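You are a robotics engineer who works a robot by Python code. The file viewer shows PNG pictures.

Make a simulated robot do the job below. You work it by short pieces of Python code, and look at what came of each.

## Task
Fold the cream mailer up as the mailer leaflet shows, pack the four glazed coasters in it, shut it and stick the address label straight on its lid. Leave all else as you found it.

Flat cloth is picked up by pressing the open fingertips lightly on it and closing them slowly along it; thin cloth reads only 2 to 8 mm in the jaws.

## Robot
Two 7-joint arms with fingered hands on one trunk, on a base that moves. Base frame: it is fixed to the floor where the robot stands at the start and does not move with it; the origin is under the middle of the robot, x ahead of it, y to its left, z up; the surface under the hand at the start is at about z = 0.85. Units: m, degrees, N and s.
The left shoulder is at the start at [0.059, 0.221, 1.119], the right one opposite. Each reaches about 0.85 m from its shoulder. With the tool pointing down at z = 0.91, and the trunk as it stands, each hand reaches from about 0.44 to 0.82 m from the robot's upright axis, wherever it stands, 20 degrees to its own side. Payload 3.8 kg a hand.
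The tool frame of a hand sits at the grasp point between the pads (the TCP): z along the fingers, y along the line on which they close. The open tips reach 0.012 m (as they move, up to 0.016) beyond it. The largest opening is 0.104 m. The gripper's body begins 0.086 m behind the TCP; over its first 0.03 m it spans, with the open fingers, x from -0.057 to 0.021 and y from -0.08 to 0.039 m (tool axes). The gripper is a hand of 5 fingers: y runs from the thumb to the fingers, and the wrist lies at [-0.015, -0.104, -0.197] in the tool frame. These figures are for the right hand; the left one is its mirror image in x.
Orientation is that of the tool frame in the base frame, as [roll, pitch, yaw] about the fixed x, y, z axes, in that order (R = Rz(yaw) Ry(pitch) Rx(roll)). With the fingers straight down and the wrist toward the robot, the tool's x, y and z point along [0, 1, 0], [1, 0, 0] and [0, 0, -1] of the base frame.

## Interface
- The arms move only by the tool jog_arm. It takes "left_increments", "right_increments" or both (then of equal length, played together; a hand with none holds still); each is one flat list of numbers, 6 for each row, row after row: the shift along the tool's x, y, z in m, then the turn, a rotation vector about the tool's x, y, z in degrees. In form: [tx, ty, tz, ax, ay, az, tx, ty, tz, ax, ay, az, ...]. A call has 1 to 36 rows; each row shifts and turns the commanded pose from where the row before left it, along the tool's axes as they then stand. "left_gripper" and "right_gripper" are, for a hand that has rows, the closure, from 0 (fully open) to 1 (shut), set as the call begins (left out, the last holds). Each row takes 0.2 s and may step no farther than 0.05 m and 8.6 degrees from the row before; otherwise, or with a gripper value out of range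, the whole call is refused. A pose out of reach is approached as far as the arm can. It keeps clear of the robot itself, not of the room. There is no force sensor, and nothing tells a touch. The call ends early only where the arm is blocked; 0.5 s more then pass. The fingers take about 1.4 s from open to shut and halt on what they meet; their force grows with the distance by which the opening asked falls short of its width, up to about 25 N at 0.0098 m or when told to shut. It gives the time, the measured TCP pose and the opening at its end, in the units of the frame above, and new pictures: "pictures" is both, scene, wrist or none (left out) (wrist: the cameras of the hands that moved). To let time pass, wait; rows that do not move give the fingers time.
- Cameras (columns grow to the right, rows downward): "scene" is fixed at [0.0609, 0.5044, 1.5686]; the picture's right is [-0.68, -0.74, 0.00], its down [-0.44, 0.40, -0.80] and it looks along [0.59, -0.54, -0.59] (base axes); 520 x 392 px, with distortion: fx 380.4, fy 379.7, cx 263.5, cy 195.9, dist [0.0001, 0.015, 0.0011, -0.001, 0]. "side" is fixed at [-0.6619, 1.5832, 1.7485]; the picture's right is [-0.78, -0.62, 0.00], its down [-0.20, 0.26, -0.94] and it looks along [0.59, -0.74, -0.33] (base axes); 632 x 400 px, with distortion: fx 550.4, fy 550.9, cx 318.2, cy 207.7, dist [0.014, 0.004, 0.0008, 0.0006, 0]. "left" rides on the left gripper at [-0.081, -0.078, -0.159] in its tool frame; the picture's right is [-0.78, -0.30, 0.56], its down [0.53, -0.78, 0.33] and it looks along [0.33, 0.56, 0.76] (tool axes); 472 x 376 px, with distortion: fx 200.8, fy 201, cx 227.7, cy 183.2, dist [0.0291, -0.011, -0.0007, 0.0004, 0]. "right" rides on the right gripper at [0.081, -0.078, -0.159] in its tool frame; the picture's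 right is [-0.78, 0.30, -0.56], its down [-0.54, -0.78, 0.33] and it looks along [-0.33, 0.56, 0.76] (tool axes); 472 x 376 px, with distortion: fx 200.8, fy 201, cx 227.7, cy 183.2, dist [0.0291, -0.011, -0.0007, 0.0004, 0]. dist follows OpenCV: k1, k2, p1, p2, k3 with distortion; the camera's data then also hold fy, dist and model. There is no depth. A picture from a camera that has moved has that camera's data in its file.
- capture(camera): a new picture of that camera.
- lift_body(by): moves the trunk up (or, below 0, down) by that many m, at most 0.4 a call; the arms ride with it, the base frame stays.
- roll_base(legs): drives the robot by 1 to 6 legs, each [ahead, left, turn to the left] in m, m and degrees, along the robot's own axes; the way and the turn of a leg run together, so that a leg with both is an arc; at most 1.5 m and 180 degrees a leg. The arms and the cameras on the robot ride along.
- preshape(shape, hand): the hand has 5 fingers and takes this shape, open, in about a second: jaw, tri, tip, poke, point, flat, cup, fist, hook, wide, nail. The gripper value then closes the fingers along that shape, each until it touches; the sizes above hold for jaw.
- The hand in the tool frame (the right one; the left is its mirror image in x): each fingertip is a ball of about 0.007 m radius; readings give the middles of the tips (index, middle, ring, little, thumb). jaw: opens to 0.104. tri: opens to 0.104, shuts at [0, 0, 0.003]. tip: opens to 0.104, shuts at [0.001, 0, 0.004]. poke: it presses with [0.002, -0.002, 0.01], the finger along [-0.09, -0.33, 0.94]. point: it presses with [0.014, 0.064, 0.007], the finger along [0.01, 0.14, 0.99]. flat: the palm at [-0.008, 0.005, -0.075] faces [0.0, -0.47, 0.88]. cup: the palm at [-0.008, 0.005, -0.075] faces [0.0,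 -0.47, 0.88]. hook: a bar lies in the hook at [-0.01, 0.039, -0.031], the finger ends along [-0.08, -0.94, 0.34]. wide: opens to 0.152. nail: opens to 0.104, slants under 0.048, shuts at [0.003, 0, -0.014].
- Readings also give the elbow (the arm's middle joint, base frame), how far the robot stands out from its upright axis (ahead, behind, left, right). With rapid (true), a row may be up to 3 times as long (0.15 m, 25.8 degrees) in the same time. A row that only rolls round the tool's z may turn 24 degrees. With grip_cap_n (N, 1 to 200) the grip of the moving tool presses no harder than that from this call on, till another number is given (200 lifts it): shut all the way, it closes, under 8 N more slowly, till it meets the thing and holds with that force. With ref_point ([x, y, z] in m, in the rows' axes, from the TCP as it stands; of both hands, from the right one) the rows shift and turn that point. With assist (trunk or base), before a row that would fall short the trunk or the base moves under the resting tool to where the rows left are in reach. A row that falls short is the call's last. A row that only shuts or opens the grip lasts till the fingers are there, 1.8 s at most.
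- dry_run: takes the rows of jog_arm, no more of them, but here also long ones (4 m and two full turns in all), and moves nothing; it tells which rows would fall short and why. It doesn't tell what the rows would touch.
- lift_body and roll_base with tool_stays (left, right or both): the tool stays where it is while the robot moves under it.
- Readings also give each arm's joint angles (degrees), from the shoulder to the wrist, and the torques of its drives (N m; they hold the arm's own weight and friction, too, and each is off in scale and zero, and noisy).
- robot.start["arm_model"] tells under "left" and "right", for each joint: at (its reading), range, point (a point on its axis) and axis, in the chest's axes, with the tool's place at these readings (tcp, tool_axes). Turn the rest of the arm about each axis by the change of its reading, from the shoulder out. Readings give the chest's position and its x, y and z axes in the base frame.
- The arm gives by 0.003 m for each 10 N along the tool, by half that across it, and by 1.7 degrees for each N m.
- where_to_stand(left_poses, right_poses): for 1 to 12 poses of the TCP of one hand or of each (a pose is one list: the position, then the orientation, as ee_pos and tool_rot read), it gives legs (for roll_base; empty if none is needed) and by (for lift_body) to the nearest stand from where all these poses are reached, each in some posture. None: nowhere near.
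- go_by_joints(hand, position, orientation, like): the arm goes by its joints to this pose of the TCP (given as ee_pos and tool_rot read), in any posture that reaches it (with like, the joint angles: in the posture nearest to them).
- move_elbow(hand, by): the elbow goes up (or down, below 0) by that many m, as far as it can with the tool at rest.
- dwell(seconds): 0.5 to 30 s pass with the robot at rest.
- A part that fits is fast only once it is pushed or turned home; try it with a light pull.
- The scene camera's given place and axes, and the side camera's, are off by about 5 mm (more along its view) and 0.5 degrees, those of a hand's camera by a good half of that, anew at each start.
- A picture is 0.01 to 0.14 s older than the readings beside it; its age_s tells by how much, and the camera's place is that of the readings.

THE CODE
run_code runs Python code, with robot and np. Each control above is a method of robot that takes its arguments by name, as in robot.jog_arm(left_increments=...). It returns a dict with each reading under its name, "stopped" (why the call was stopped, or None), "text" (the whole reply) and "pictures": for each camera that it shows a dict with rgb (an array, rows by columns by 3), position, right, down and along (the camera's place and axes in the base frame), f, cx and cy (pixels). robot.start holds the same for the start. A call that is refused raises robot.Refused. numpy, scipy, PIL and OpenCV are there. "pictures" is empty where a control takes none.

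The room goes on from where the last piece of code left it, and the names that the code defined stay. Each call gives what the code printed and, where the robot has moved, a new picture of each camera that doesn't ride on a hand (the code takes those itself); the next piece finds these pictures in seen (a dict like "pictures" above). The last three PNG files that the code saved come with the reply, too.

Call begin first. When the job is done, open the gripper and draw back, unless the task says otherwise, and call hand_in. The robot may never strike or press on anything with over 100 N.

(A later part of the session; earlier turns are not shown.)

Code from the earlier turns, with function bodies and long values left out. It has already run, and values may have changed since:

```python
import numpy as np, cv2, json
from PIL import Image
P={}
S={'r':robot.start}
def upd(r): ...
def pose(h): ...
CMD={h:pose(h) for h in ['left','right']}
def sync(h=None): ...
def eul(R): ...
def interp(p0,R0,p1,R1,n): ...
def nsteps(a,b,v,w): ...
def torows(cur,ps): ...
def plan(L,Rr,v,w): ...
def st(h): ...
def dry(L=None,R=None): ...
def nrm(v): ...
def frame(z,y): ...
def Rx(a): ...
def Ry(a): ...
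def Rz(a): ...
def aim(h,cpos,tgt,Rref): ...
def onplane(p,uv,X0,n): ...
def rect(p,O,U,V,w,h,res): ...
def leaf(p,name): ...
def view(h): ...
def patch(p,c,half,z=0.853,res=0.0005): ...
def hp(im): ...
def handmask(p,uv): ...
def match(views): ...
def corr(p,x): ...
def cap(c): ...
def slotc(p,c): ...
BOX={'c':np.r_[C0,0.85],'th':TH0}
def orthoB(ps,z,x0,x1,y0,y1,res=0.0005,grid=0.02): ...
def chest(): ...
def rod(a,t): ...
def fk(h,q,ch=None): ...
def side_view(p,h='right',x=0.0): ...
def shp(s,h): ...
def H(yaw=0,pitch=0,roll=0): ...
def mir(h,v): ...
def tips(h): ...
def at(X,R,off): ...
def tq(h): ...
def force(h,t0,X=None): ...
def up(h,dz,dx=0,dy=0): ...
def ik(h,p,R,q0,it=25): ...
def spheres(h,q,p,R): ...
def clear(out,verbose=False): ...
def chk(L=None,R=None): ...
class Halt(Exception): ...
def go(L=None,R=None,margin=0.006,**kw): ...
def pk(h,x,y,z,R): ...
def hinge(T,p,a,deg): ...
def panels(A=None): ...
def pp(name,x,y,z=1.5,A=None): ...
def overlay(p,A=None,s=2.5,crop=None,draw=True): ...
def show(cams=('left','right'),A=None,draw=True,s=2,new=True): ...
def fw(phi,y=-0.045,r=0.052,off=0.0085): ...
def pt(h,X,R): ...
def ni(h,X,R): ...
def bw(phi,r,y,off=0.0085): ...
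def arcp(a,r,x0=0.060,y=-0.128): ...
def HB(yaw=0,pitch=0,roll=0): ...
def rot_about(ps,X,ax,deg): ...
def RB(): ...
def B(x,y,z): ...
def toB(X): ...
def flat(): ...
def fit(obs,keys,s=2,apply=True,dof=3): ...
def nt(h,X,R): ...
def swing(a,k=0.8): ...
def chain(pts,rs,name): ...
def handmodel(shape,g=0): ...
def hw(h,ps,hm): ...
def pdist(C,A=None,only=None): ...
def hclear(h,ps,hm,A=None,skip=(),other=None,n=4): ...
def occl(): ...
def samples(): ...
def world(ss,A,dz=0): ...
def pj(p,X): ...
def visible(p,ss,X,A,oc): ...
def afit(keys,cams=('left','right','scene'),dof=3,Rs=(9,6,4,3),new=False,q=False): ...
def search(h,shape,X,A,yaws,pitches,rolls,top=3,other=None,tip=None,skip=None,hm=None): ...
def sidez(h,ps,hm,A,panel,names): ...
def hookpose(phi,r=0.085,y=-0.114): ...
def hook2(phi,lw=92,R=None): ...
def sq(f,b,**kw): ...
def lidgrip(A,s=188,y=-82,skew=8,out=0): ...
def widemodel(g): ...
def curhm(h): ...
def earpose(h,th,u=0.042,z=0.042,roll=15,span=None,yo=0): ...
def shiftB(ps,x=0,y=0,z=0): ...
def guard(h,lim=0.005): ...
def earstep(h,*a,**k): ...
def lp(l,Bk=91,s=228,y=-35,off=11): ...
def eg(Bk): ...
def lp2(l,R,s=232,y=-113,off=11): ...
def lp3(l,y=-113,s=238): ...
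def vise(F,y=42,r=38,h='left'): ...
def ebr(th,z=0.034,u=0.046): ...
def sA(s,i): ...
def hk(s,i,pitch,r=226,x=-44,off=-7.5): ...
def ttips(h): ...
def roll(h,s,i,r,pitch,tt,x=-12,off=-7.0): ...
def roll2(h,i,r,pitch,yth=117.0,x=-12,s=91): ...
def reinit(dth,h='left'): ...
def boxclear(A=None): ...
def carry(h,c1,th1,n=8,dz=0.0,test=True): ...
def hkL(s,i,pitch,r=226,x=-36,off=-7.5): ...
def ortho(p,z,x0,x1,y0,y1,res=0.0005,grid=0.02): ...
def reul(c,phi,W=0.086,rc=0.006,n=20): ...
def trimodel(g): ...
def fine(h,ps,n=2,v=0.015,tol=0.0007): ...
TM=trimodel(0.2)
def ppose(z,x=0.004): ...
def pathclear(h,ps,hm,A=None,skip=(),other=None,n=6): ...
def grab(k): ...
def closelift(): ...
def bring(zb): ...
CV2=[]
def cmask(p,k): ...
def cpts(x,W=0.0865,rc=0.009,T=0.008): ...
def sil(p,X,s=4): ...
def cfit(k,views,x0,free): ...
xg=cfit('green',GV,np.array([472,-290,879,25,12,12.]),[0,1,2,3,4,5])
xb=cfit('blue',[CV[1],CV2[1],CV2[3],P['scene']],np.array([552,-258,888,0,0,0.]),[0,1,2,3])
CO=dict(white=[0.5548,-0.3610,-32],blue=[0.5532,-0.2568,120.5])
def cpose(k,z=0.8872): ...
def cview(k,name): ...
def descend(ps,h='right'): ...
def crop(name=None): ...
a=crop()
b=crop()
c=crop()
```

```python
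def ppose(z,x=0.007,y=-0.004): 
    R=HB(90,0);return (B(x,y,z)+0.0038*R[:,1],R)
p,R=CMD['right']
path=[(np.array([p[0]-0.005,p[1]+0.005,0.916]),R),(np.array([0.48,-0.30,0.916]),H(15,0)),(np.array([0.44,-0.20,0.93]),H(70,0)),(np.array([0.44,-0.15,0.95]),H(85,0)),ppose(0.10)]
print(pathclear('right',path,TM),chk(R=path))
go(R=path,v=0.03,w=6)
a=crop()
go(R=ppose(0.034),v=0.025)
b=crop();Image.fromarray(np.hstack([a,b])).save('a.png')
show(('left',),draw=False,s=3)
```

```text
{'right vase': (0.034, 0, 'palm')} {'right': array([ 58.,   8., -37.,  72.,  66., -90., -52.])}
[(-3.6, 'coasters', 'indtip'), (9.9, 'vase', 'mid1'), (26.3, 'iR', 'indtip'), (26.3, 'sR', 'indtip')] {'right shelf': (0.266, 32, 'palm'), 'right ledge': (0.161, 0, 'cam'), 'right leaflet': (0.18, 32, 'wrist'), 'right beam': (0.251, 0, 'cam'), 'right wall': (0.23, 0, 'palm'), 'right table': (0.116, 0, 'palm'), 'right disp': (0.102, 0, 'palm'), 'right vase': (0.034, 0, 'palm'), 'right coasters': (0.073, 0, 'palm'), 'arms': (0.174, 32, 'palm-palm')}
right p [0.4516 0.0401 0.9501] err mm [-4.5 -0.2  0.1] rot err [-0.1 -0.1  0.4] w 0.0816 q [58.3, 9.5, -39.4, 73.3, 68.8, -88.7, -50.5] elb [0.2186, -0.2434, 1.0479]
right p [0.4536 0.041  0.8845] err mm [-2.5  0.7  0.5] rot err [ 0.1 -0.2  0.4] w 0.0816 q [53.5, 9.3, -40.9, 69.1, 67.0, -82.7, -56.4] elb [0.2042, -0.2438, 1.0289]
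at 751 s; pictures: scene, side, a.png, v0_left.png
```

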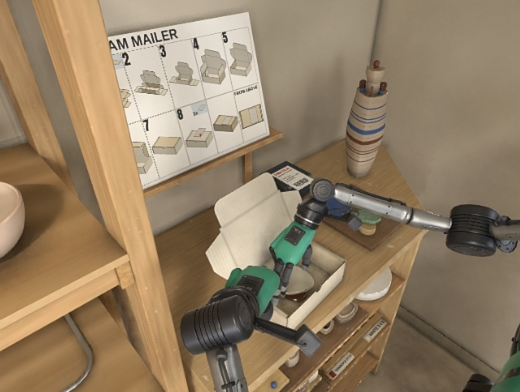

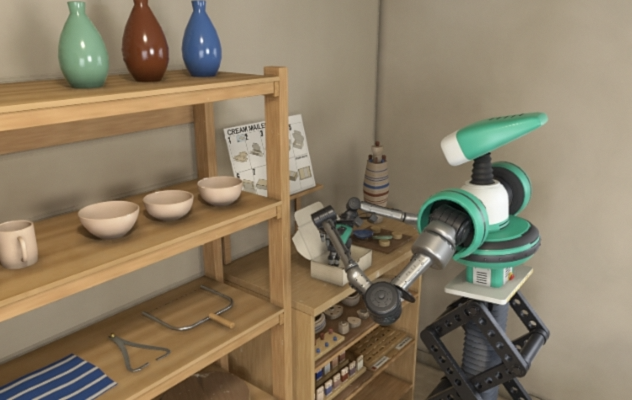

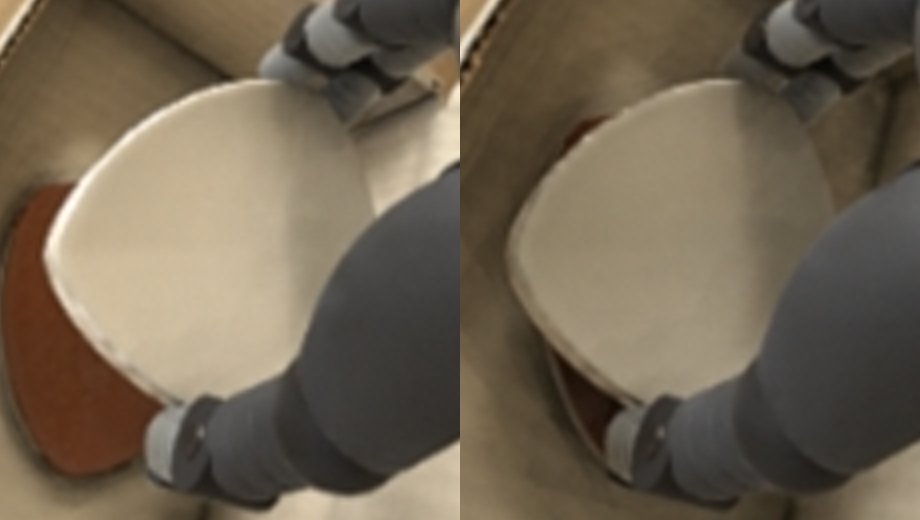

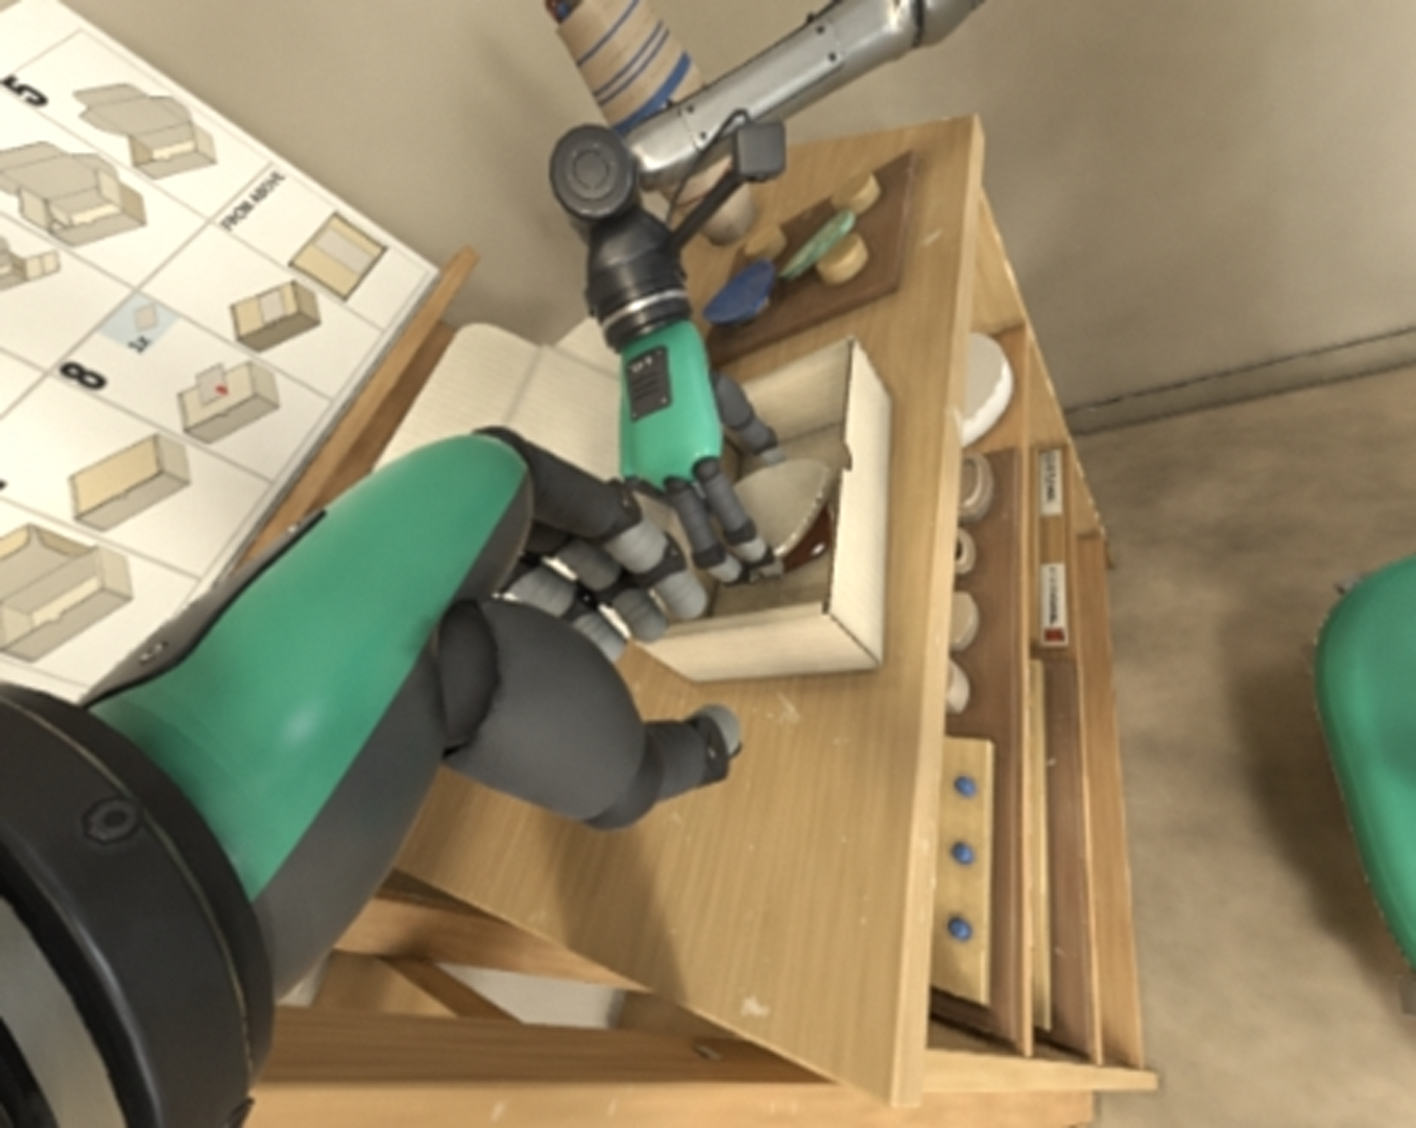

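```python
go(R=ppose(0.0215,y=-0.006),v=0.01)
go(gr=0.0);upd(robot.dwell(seconds=0.5))
go(R=ppose(0.105),v=0.03)
p=cap('right');Image.fromarray(cv2.resize(p['rgb'],None,fx=4,fy=4,interpolation=cv2.INTER_CUBIC)[500:1400,200:1100]).save('a.png')
path=[(np.array([0.44,-0.15,0.96]),H(95,0)),(np.array([0.48,-0.24,0.955]),H(115,0)),cpose('blue',0.93),cpose('blue')]
print(pathclear('right',path,trimodel(0)),chk(R=path));dry(R=path);
```

```text
right p [0.4535 0.0364 0.8711] err mm [-2.7 -2.  -0.4] rot err [ 0.1 -0.2  0.4] w 0.0816 q [52.6, 9.4, -41.0, 68.3, 66.8, -81.7, -57.6] elb [0.1971, -0.2437, 1.0253]
right p [0.4539 0.0367 0.8714] err mm [-2.3 -1.7 -0.1] rot err [ 0.1 -0.2  0.4] w 0.1038 q [52.7, 9.3, -41.0, 68.1, 66.8, -81.7, -57.7] elb [0.2008, -0.2407, 1.0267]
right p [0.4536 0.0401 0.957 ] err mm [-2.5 -0.2  2. ] rot err [-0.  -0.   0.3] w 0.1038 q [59.4, 9.7, -39.9, 72.9, 69.6, -88.9, -50.0] elb [0.2209, -0.243, 1.0562]
{'right vase': (0.023, 18, 'wrist'), 'right reach': (np.float64(-0.03186842820293745), 21, [np.float64(77.0), np.float64(17.0), np.float64(-34.0), np.float64(17.0), np.float64(67.0), np.float64(-101.0), np.float64(-123.0)])} {'right': array([  77.,   17.,  -34.,   17.,   67., -101., -123.])}
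[(-7.6, 'coasters', 'ind2'), (27.2, 'table', 'indtip'), (33.2, 'iR', 'thtip'), (35.5, 'sR', 'thtip')] {'right shelf': (0.285, 0, 'palm'), 'right ledge': (0.124, 18, 'palm'), 'right leaflet': (0.158, 21, 'wrist'), 'right beam': (0.19, 20, 'wrist'), 'right wall': (0.16, 21, 'wrist'), 'right table': (0.097, 21, 'palm'), 'right disp': (0.058, 21, 'palm'), 'right vase': (0.023, 18, 'wrist'), 'right coasters': (0.054, 21, 'palm'), 'arms': (0.186, 0, 'palm-palm'), 'right reach': (np.float64(-0.03186842820293745), 21, [np.float64(77.0), np.float64(17.0), np.float64(-34.0), np.float64(17.0), np.float64(67.0), np.float64(-101.0), np.float64(-123.0)])}
right hand would fall short: row 3, 4 (row 3: the arm is stretched; short by 0.035 m and 2.0 degrees; the last pose is in reach with the trunk moved by -0.1 m; with assist the robot looks for a place from which the rows are in reach)
right fingertips at the last pose, as now bent (base frame): [[0.513, -0.207, 0.886], [0.528, -0.198, 0.885], [0.575, -0.246, 0.944], [0.585, -0.241, 0.951], [0.581, -0.305, 0.887]]
at 755 s; pictures: scene, side, a.png
```

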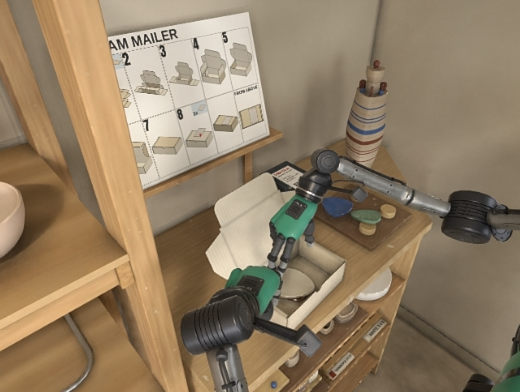

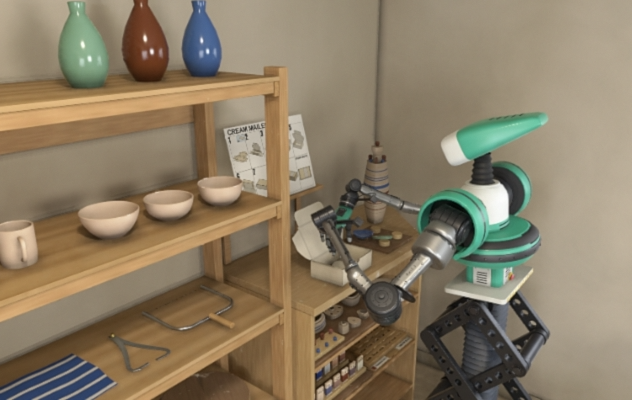

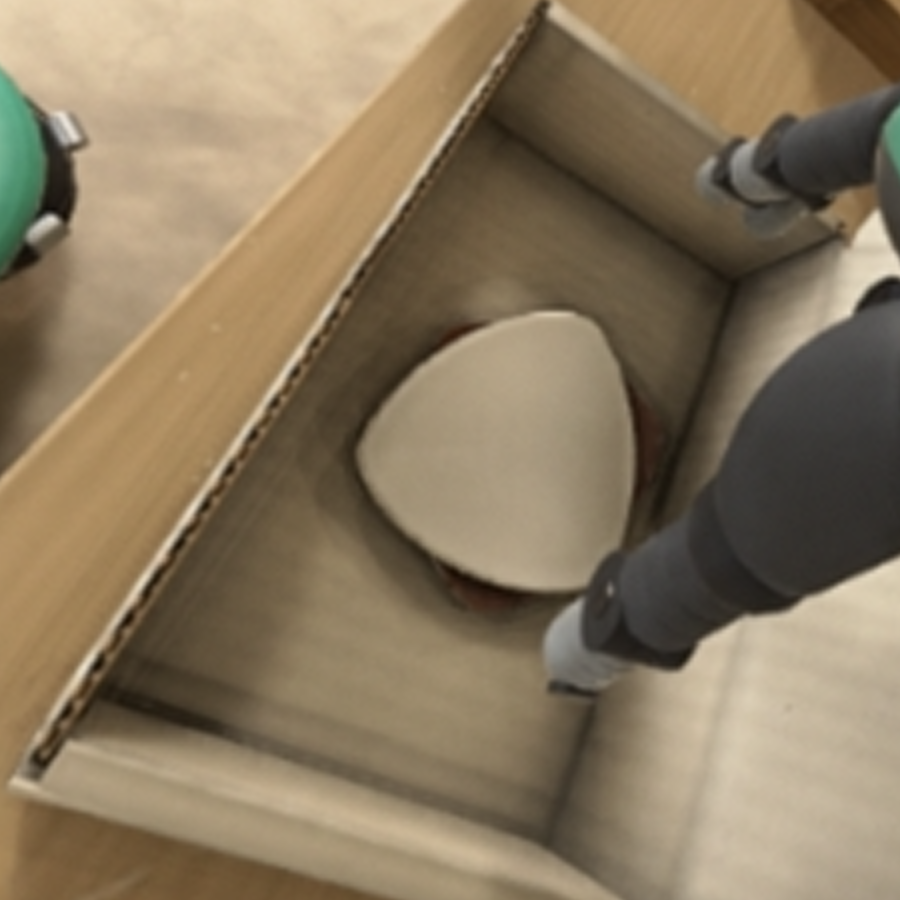

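```python
print(S['r']['stands out'],S['r']['robot x, y, heading'])
go(R=(np.array([0.44,-0.15,0.97]),H(95,0)),v=0.05)
upd(robot.roll_base(legs=[[0.065,0,0]],tool_stays='both'));upd(robot.lift_body(by=-0.03,tool_stays='both'));sync('left');sync('right')
print(S['r']['robot x, y, heading']);st('left');st('right')
path=[(np.array([0.48,-0.24,0.955]),H(115,0)),cpose('blue',0.93),cpose('blue')]
print(chk(R=path));dry(R=path);
```

```text
[0.599, 0.361, 0.529, 0.328] [-0.0743, -0.0046, 2.3]
right p [ 0.439  -0.1495  0.9712] err mm [-1.   0.5  1.2] rot err [-0.1 -0.4  0.4] w 0.1039 q [50.6, 32.2, -26.8, 86.0, 81.4, -99.3, -60.1] elb [0.1724, -0.3601, 1.0459]
[-0.0058, -0.0033, 2.1]
left p [0.3502 0.22   1.0297] err mm [0. 0. 0.] rot err [0. 0. 0.] w 0.0299 q [4.3, 53.5, 20.2, 134.2, 96.3, -80.0, -25.3] elb [0.0408, 0.464, 1.0109]
right p [ 0.4399 -0.1497  0.9706] err mm [0. 0. 0.] rot err [0. 0. 0.] w 0.1039 q [43.4, 39.2, -20.6, 106.2, 86.9, -101.1, -49.1] elb [0.2104, -0.3904, 1.0053]
{'right vase': (0.024, 11, 'wrist')} {'right': array([  67.,   30.,  -36.,   47.,   81., -111., -108.])}
{'right shelf': (0.468, 0, 'palm'), 'right ledge': (0.124, 9, 'palm'), 'right leaflet': (0.159, 9, 'palm'), 'right beam': (0.195, 9, 'palm'), 'right wall': (0.158, 9, 'wrist'), 'right table': (0.097, 12, 'palm'), 'right disp': (0.058, 12, 'palm'), 'right vase': (0.024, 11, 'wrist'), 'right coasters': (0.054, 12, 'palm'), 'arms': (0.349, 0, 'palm-palm')}
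every row is in reach
right fingertips at the last pose, as now bent (base frame): [[0.513, -0.207, 0.884], [0.529, -0.198, 0.883], [0.576, -0.247, 0.942], [0.586, -0.242, 0.949], [0.581, -0.305, 0.885]]
at 760 s; pictures: scene, side
```

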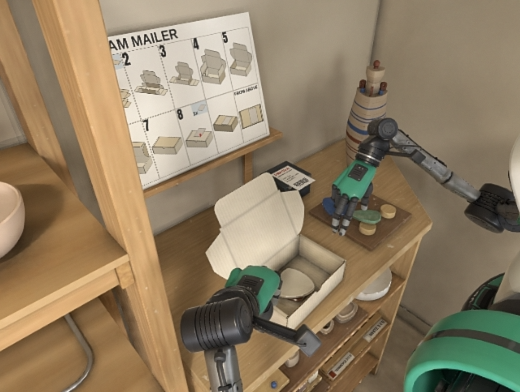

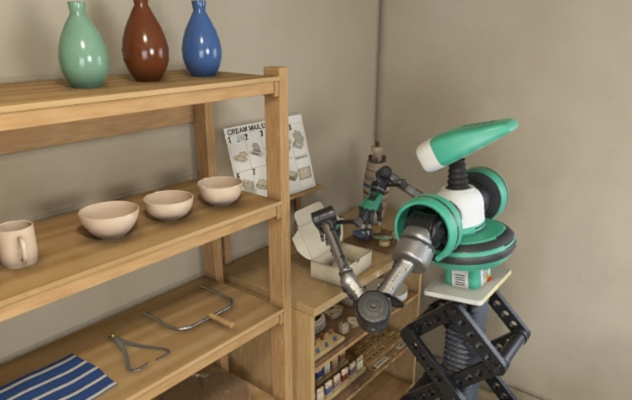

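```python
go(R=[(np.array([0.48,-0.24,0.955]),H(115,0)),cpose('blue',0.93)],v=0.035,w=6)
go(R=cpose('blue',0.908),v=0.02)
cview('blue','a.png')
cap('left');Image.fromarray(overlay(P['left'],None,6,(170,0,330,130),False)).save('c.png')
```

```text
right p [ 0.5514 -0.2524  0.9297] err mm [ 0.1  1.1 -0.3] rot err [0.1 0.2 0.1] w 0.1039 q [73.0, 33.9, -45.5, 50.0, 91.8, -111.0, -102.8] elb [0.2916, -0.358, 1.0935]
right p [ 0.5513 -0.2536  0.9071] err mm [ 0.  -0.1 -0.9] rot err [-0.1  0.1 -0.2] w 0.1039 q [71.1, 33.7, -45.7, 49.5, 90.8, -109.2, -104.5] elb [0.2876, -0.3557, 1.0843]
at 762 s; pictures: scene, side, a.png, c.png
```

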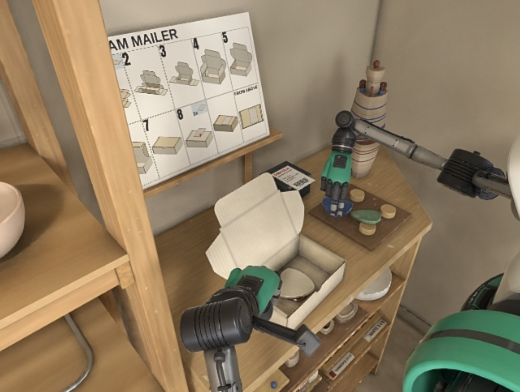

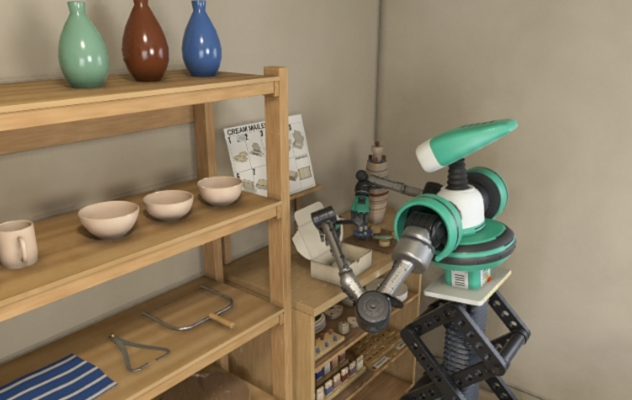

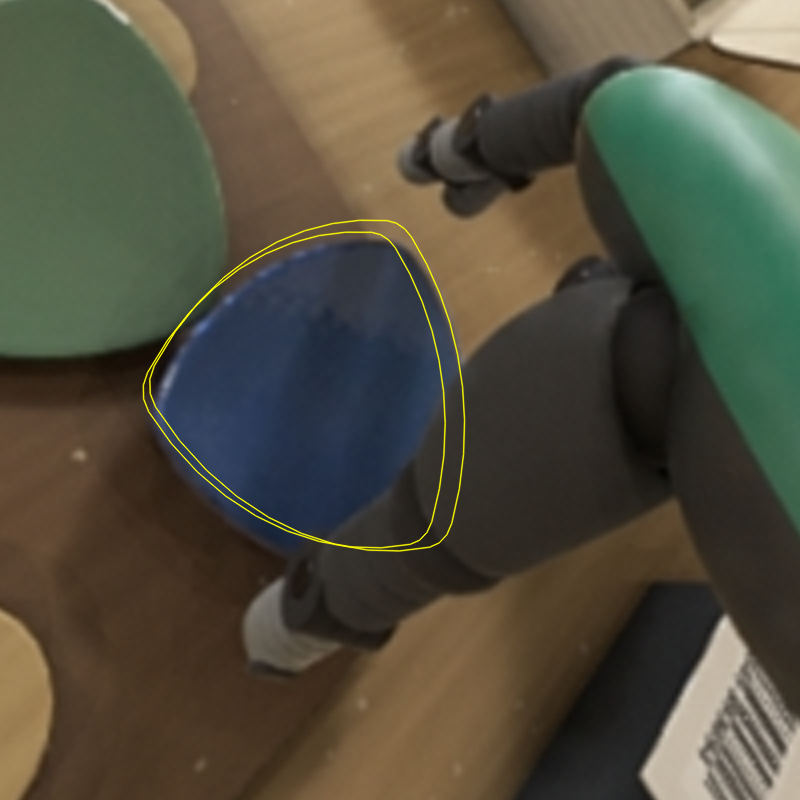

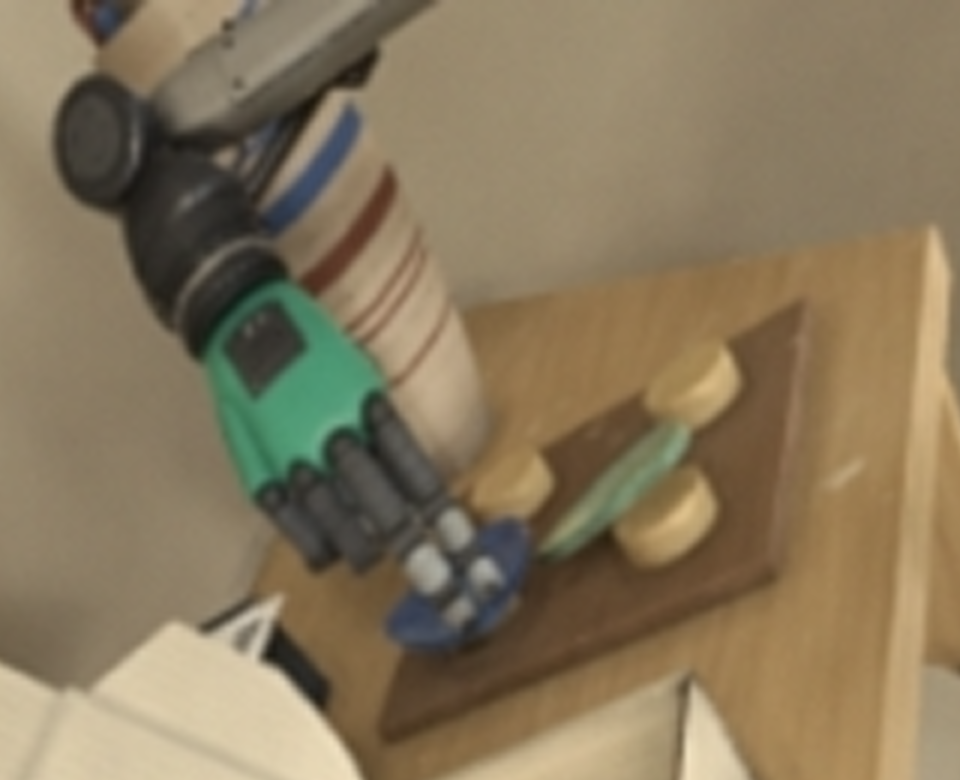

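```python
def refit(k,x0,free,v=None):
    p=v or P['right'];m=np.ones(p['rgb'].shape[:2],bool)
    return cfit(k,[p],x0,free)
xb2=cfit('blue',[P['right']],np.array([555,-259.5,888,120.5,0,0.]),[0,1,3])
xg2=cfit('green',[P['right']],xg+np.array([1,-2,0,0,0,0]),[0,1])
CO['blue']=[xb2[0]/1000,xb2[1]/1000,120.5]
c0=dict(c=BOX['c'].copy(),th=BOX['th']);cap('left');afit([],('left',));BOX.update(c0)
descend(cpose('blue',0.8868))
cview('blue','a.png');print(np.round(tips('right'),4))
```

```text
blue [ 557.6 -259.1  888.   117.9    0.     0. ] med 0.95136976
green [ 478.6 -293.5  881.5   24.5   12.2   13.6] med 0.6141597
c [0.4483 0.0377 0.85  ] th 4.5  {} n [109] med 0.27
e [-0.3 -0.2  0.6]
[[ 0.5172 -0.2101  0.8846]
 [ 0.5334 -0.2005  0.8831]
 [ 0.5809 -0.2497  0.9424]
 [ 0.5903 -0.2448  0.9488]
 [ 0.5858 -0.3081  0.8862]]
at 764 s; pictures: scene, side, a.png
```

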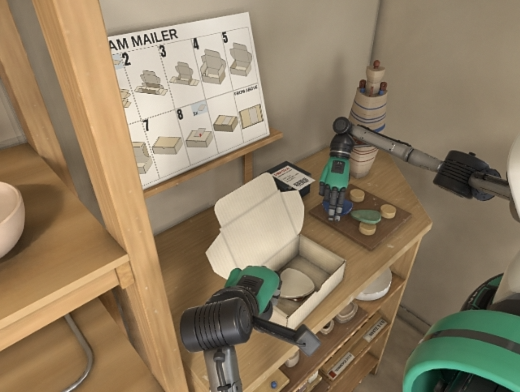

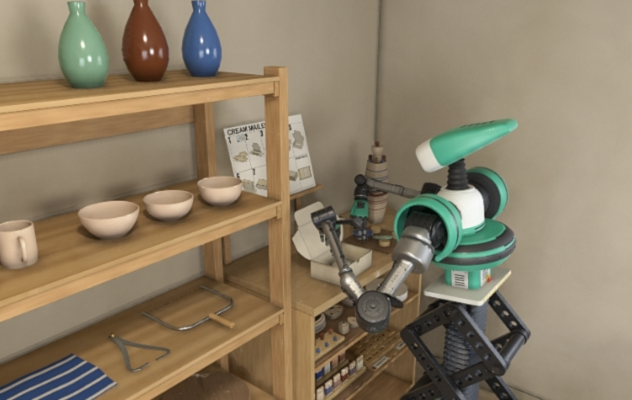

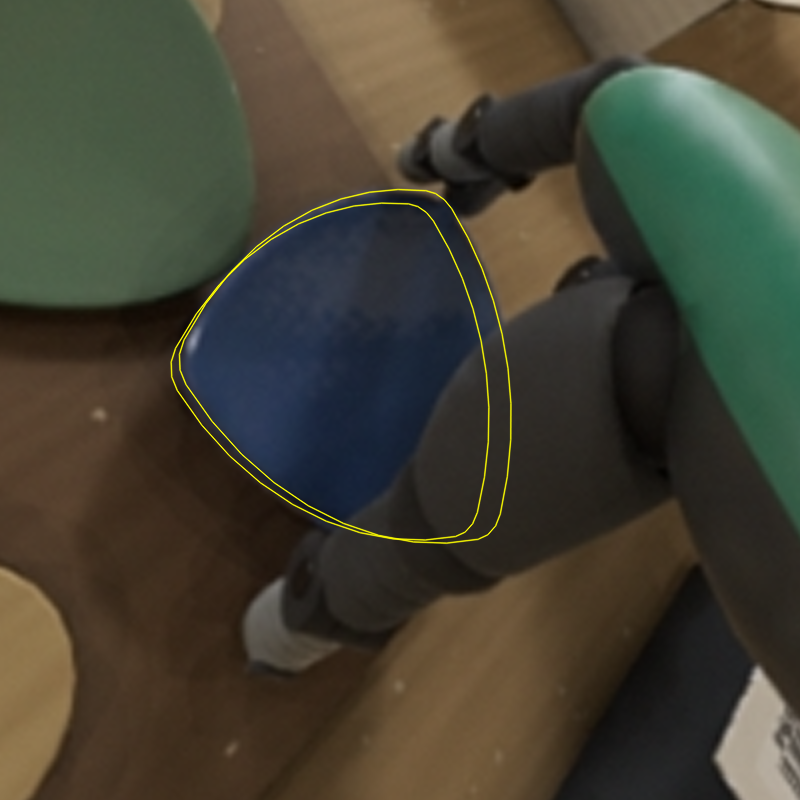

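```python
p=P['right']
x1=cfit('green',[p],xg2.copy(),[0,1,2])
def cmask(p,k):
    im=p['rgb'].astype('f4');r,g,b=im[...,0],im[...,1],im[...,2]
    if k=='green': return np.clip((g-r)/(g+r+20)*10+0.35,0,1)*(g>b-5)
    if k=='blue': return np.clip((b-r)/(b+r+20)*4+0.55,0,1)
x2=cfit('blue',[p],xb2.copy(),[0,1,2,3])
for v in CV2[:3]: cfit('green',[v],xg.copy(),[0,1,2])
cap('scene');im=cv2.resize(P['scene']['rgb'],None,fx=12,fy=12,interpolation=cv2.INTER_CUBIC)
for t in tips('right')[[0,1,4]]:
    uv=(pj(P['scene'],t[None])[0]+.5)*12;cv2.circle(im,tuple(np.int32(uv)),36,(255,0,0),1)
X,_=cpts(xb);uv=(pj(P['scene'],X)+.5)*12;cv2.polylines(im,[np.int32(uv[:len(X)//2])],True,(255,255,0),1)
Image.fromarray(im[175*12:235*12,305*12:375*12]).save('a.png')
cap('left');im=cv2.resize(P['left']['rgb'],None,fx=14,fy=14,interpolation=cv2.INTER_CUBIC)
for t in tips('right')[[0,1,4]]:
    uv=(pj(P['left'],t[None])[0]+.5)*14;cv2.circle(im,tuple(np.int32(uv)),30,(255,0,0),1)
uv=(pj(P['left'],X)+.5)*14;cv2.polylines(im,[np.int32(uv[:len(X)//2])],True,(255,255,0),1)
Image.fromarray(im[70*14:125*14,220*14:280*14]).save('b.png')
```

```text
green [ 479.1 -294.2  883.8   24.5   12.2   13.6] med 0.30548698
blue [ 557.5 -258.3  886.8  118.4    0.     0. ] med 0.7137176
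green [ 472.6 -292.5  886.5   24.5   12.2   13.6] med 0.38660038
green [ 471.9 -290.7  885.9   24.5   12.2   13.6] med 0.30569923
green [ 474.5 -292.9  886.1   24.5   12.2   13.6] med 0.38319397
at 764 s; pictures: a.png, b.png
```

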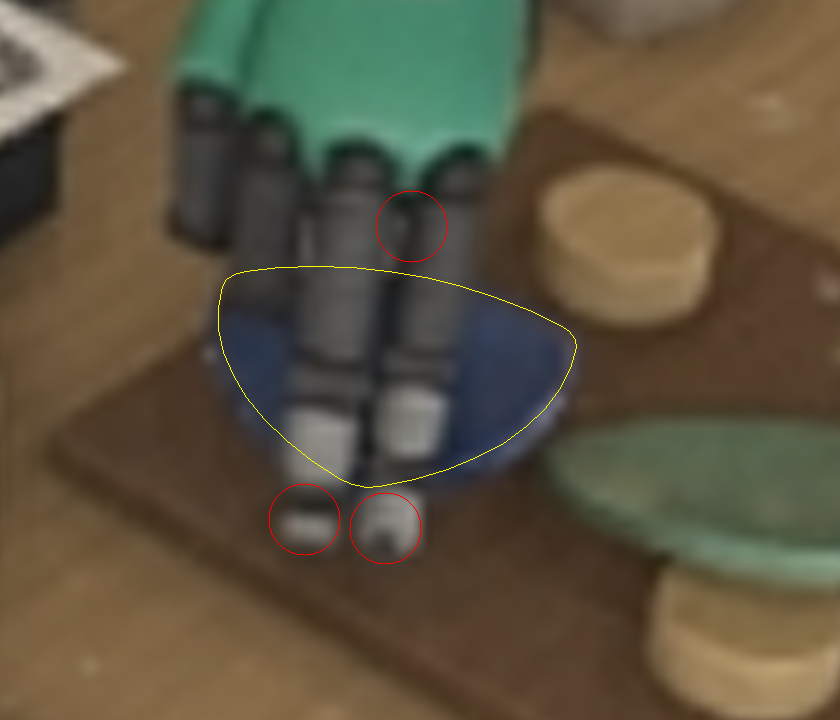

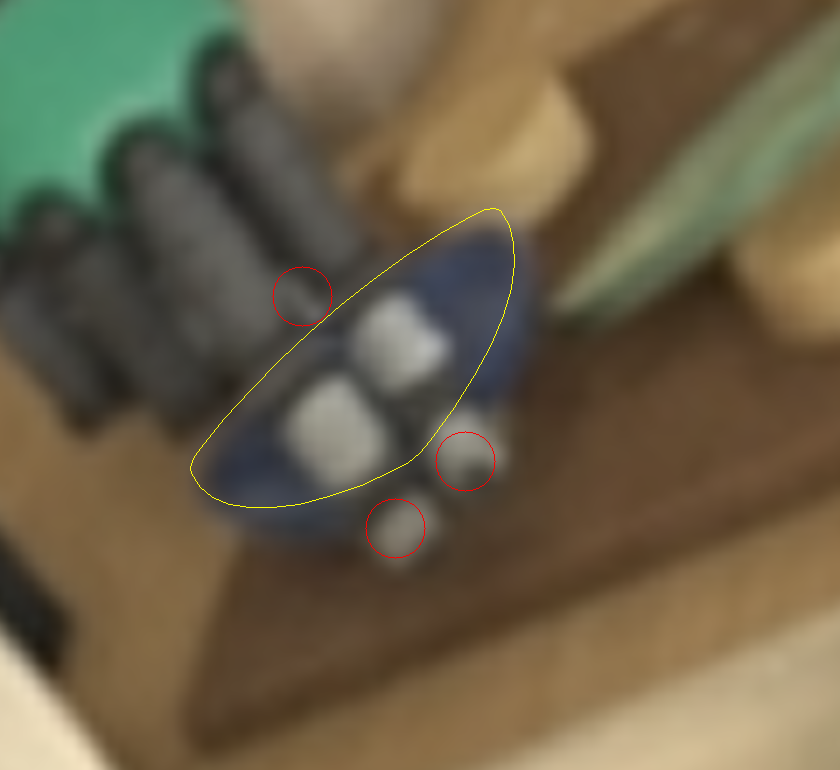

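```python
go(R=up('right',-0.0015),v=0.01)
go(gr=0.4,cap=7);upd(robot.dwell(seconds=1));st('right');print(np.round(tips('right'),4));z0=pose('right')[0][2]
a=crop()
go(R=up('right',0.008),v=0.008);upd(robot.dwell(seconds=1));st('right');b=crop()
upd(robot.dwell(seconds=2));c=crop();st('right')
Image.fromarray(np.hstack([a,b,c])).save('a.png')
cap('left');Image.fromarray(overlay(P['left'],None,12,(220,60,290,125),False)).save('c.png')
```

```text
right p [ 0.5575 -0.2557  0.8847] err mm [ 0.7  0.6 -0.6] rot err [-0.1  0.1 -0.2] w 0.1039 q [71.3, 31.5, -46.6, 43.8, 89.0, -107.6, -108.6] elb [0.2927, -0.3438, 1.0815]
right p [ 0.5575 -0.2559  0.8848] err mm [ 0.7  0.4 -0.5] rot err [-0.1  0.1 -0.2] w 0.0847 q [71.3, 31.5, -46.6, 43.8, 89.0, -107.6, -108.6] elb [0.2927, -0.3438, 1.0815]
right p [ 0.5575 -0.2558  0.8847] err mm [ 0.7  0.5 -0.6] rot err [-0.1  0.1 -0.2] w 0.0838 q [71.3, 31.5, -46.6, 43.9, 89.0, -107.6, -108.6] elb [0.2927, -0.3438, 1.0815]
[[ 0.5252 -0.2191  0.8808]
 [ 0.541  -0.2104  0.881 ]
 [ 0.5819 -0.2463  0.9516]
 [ 0.5918 -0.2431  0.9559]
 [ 0.5814 -0.2975  0.8808]]
right p [ 0.5571 -0.257   0.8927] err mm [ 0.3 -0.7 -0.6] rot err [-0.1  0.1 -0.2] w 0.0834 q [71.7, 31.7, -46.3, 44.5, 89.2, -108.3, -107.8] elb [0.2908, -0.3449, 1.0836]
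right p [ 0.5571 -0.257   0.893 ] err mm [ 0.3 -0.7 -0.3] rot err [-0.1  0.  -0.2] w 0.0834 q [71.8, 31.7, -46.3, 44.6, 89.2, -108.3, -107.8] elb [0.2908, -0.3449, 1.0836]
right p [ 0.5571 -0.257   0.893 ] err mm [ 0.3 -0.7 -0.3] rot err [-0.1  0.  -0.2] w 0.0834 q [71.8, 31.7, -46.3, 44.6, 89.2, -108.3, -107.8] elb [0.2908, -0.3449, 1.0836]
at 770 s; pictures: scene, side, a.png, c.png
```

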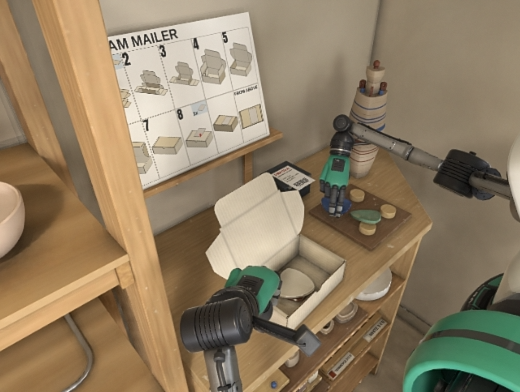

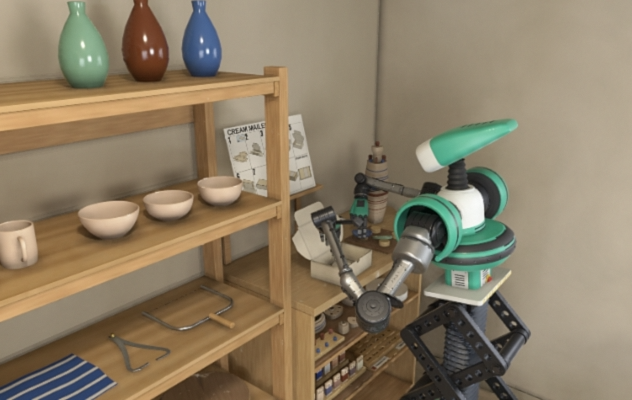

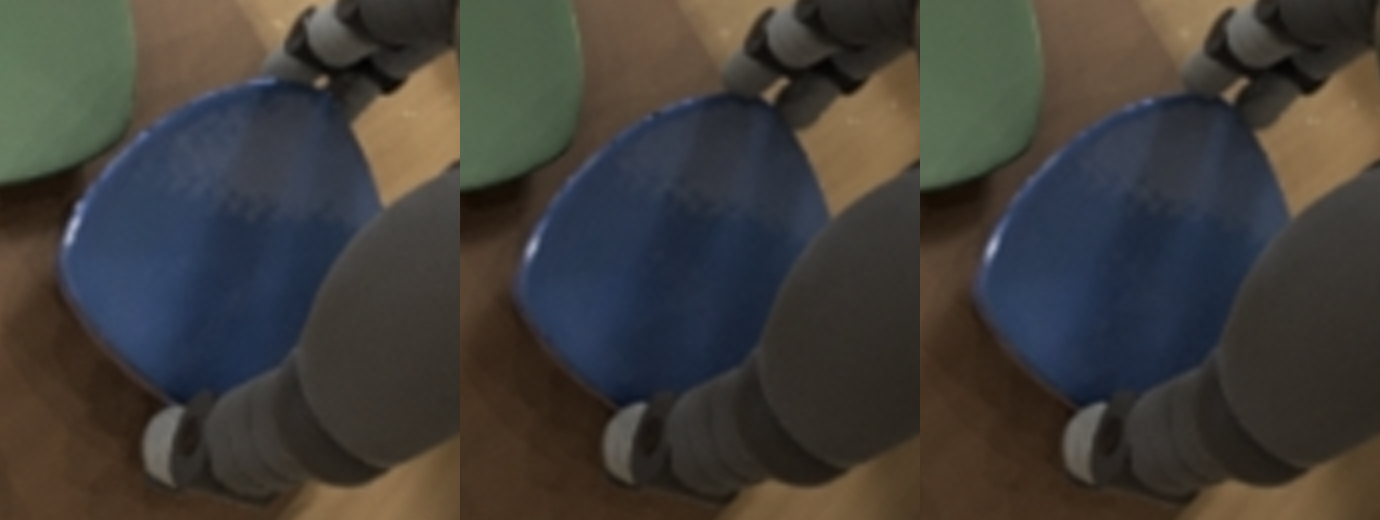

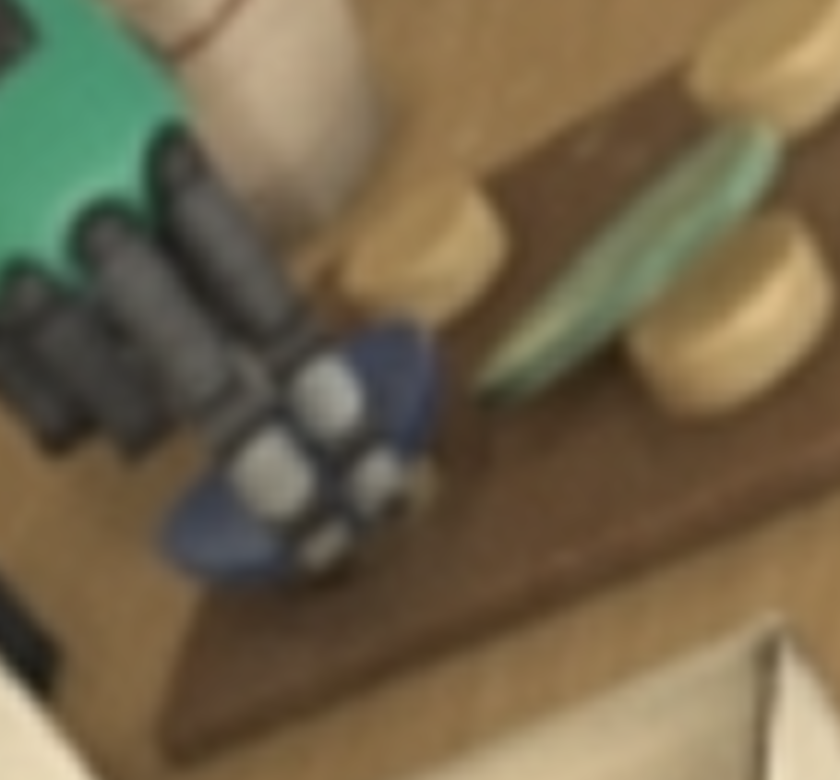

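```python
go(R=up('right',0.007),v=0.008);d=crop();upd(robot.dwell(seconds=1.5));e=crop();st('right');print(np.round(ttips('right')*1000,1))
Image.fromarray(np.hstack([c,d,e])).save('a.png')
cap('left');cap('scene')
xx=cfit('blue',[P['right']],np.array([557,-259,902,120,0,0.]),[0,1,2,3,4,5])
Image.fromarray(overlay(P['left'],None,12,(220,60,290,125),False)).save('c.png')
```

```text
right p [ 0.5575 -0.2561  0.9002] err mm [ 0.7  0.2 -0.1] rot err [-0.1 -0.1 -0.2] w 0.0744 q [72.2, 31.9, -46.0, 45.1, 89.3, -108.9, -107.1] elb [0.2934, -0.348, 1.0838]
right p [ 0.5574 -0.2559  0.9001] err mm [ 0.6  0.4 -0.2] rot err [-0.1  0.1 -0.2] w 0.063 q [72.2, 31.9, -46.0, 45.0, 89.3, -108.9, -107.1] elb [0.2934, -0.348, 1.0838]
[[  8.6  37.9   3.6]
 [ -9.1  37.7   3.9]
 [-25.   -7.1 -55.8]
 [-35.5  -8.  -61. ]
 [  0.4 -39.5   3. ]]
blue [ 606.7 -161.6  838.2  278.5  192.1  106.2] med 0.8011034
at 773 s; pictures: scene, side, a.png, c.png
```

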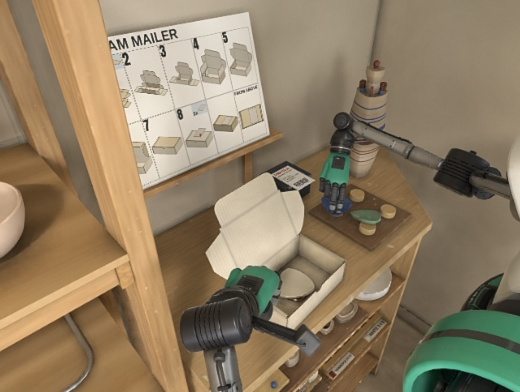

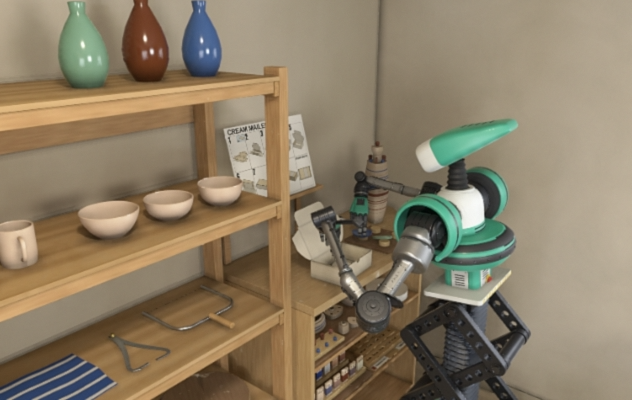

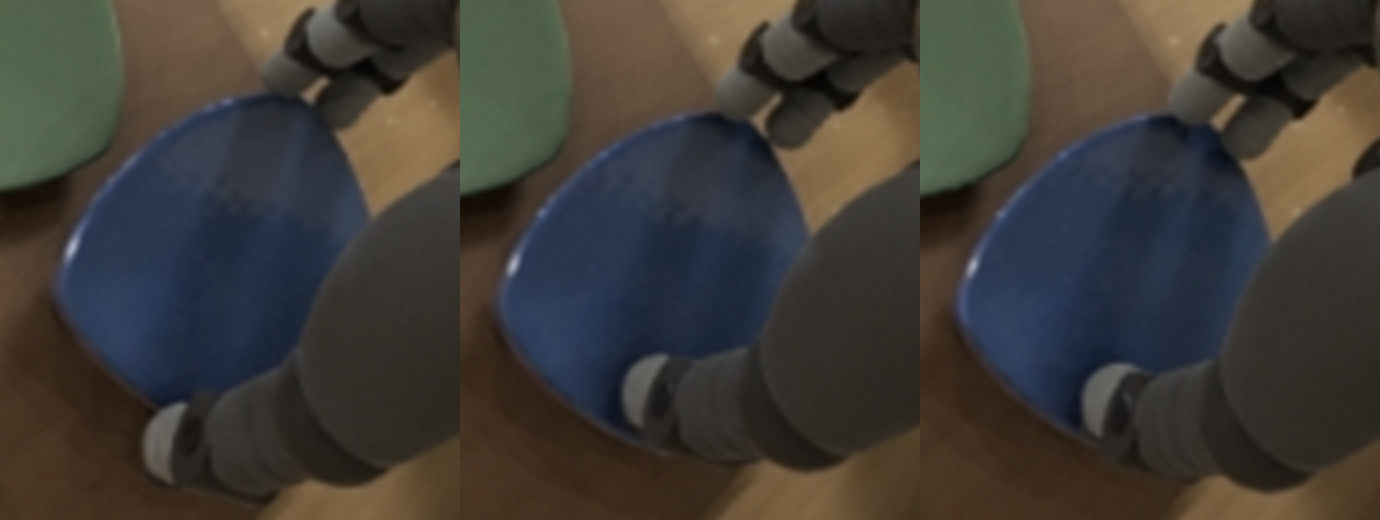

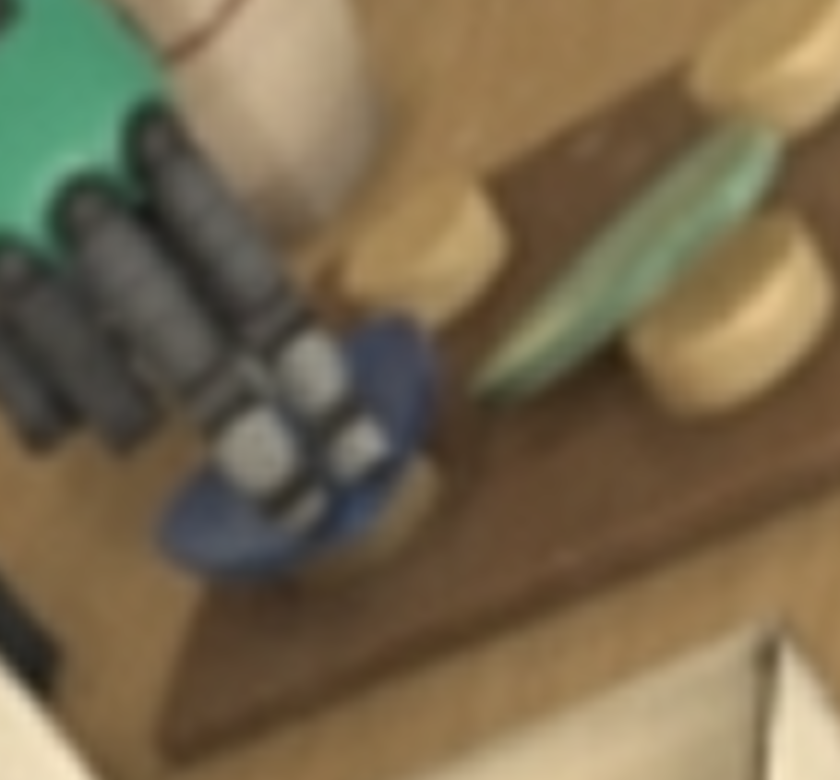

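```python
go(R=up('right',0.008),v=0.01);go(gr=0.0)
cap('right');xb3=cfit('blue',[P['right']],np.array([559,-262,888,119,0,0.]),[0,1,3])
CO['blue']=[xb3[0]/1000,xb3[1]/1000,float(xb3[3])]
cview('blue','a.png')
descend(cpose('blue',0.8862))
cview('blue','b.png');print(np.round(tips('right'),4))
```

```text
right p [ 0.5559 -0.2558  0.9085] err mm [-0.9  0.5  0.2] rot err [-0.1  0.1 -0.2] w 0.063 q [72.5, 32.2, -45.7, 45.9, 89.5, -109.6, -106.2] elb [0.2956, -0.3485, 1.0896]
right p [ 0.5558 -0.2558  0.9084] err mm [-1.   0.5  0.1] rot err [-0.1  0.1 -0.2] w 0.0969 q [72.5, 32.1, -45.7, 45.9, 89.5, -109.6, -106.2] elb [0.2956, -0.3485, 1.0896]
blue [ 564.7 -262.7  888.   123.6    0.     0. ] med 0.7217814
e [-1.6  0.6  0.1]
[[ 0.5226 -0.2163  0.8815]
 [ 0.5366 -0.2049  0.8825]
 [ 0.5858 -0.2511  0.9421]
 [ 0.595  -0.246   0.9473]
 [ 0.5935 -0.3087  0.8852]]
at 781 s; pictures: scene, side, a.png, b.png
```

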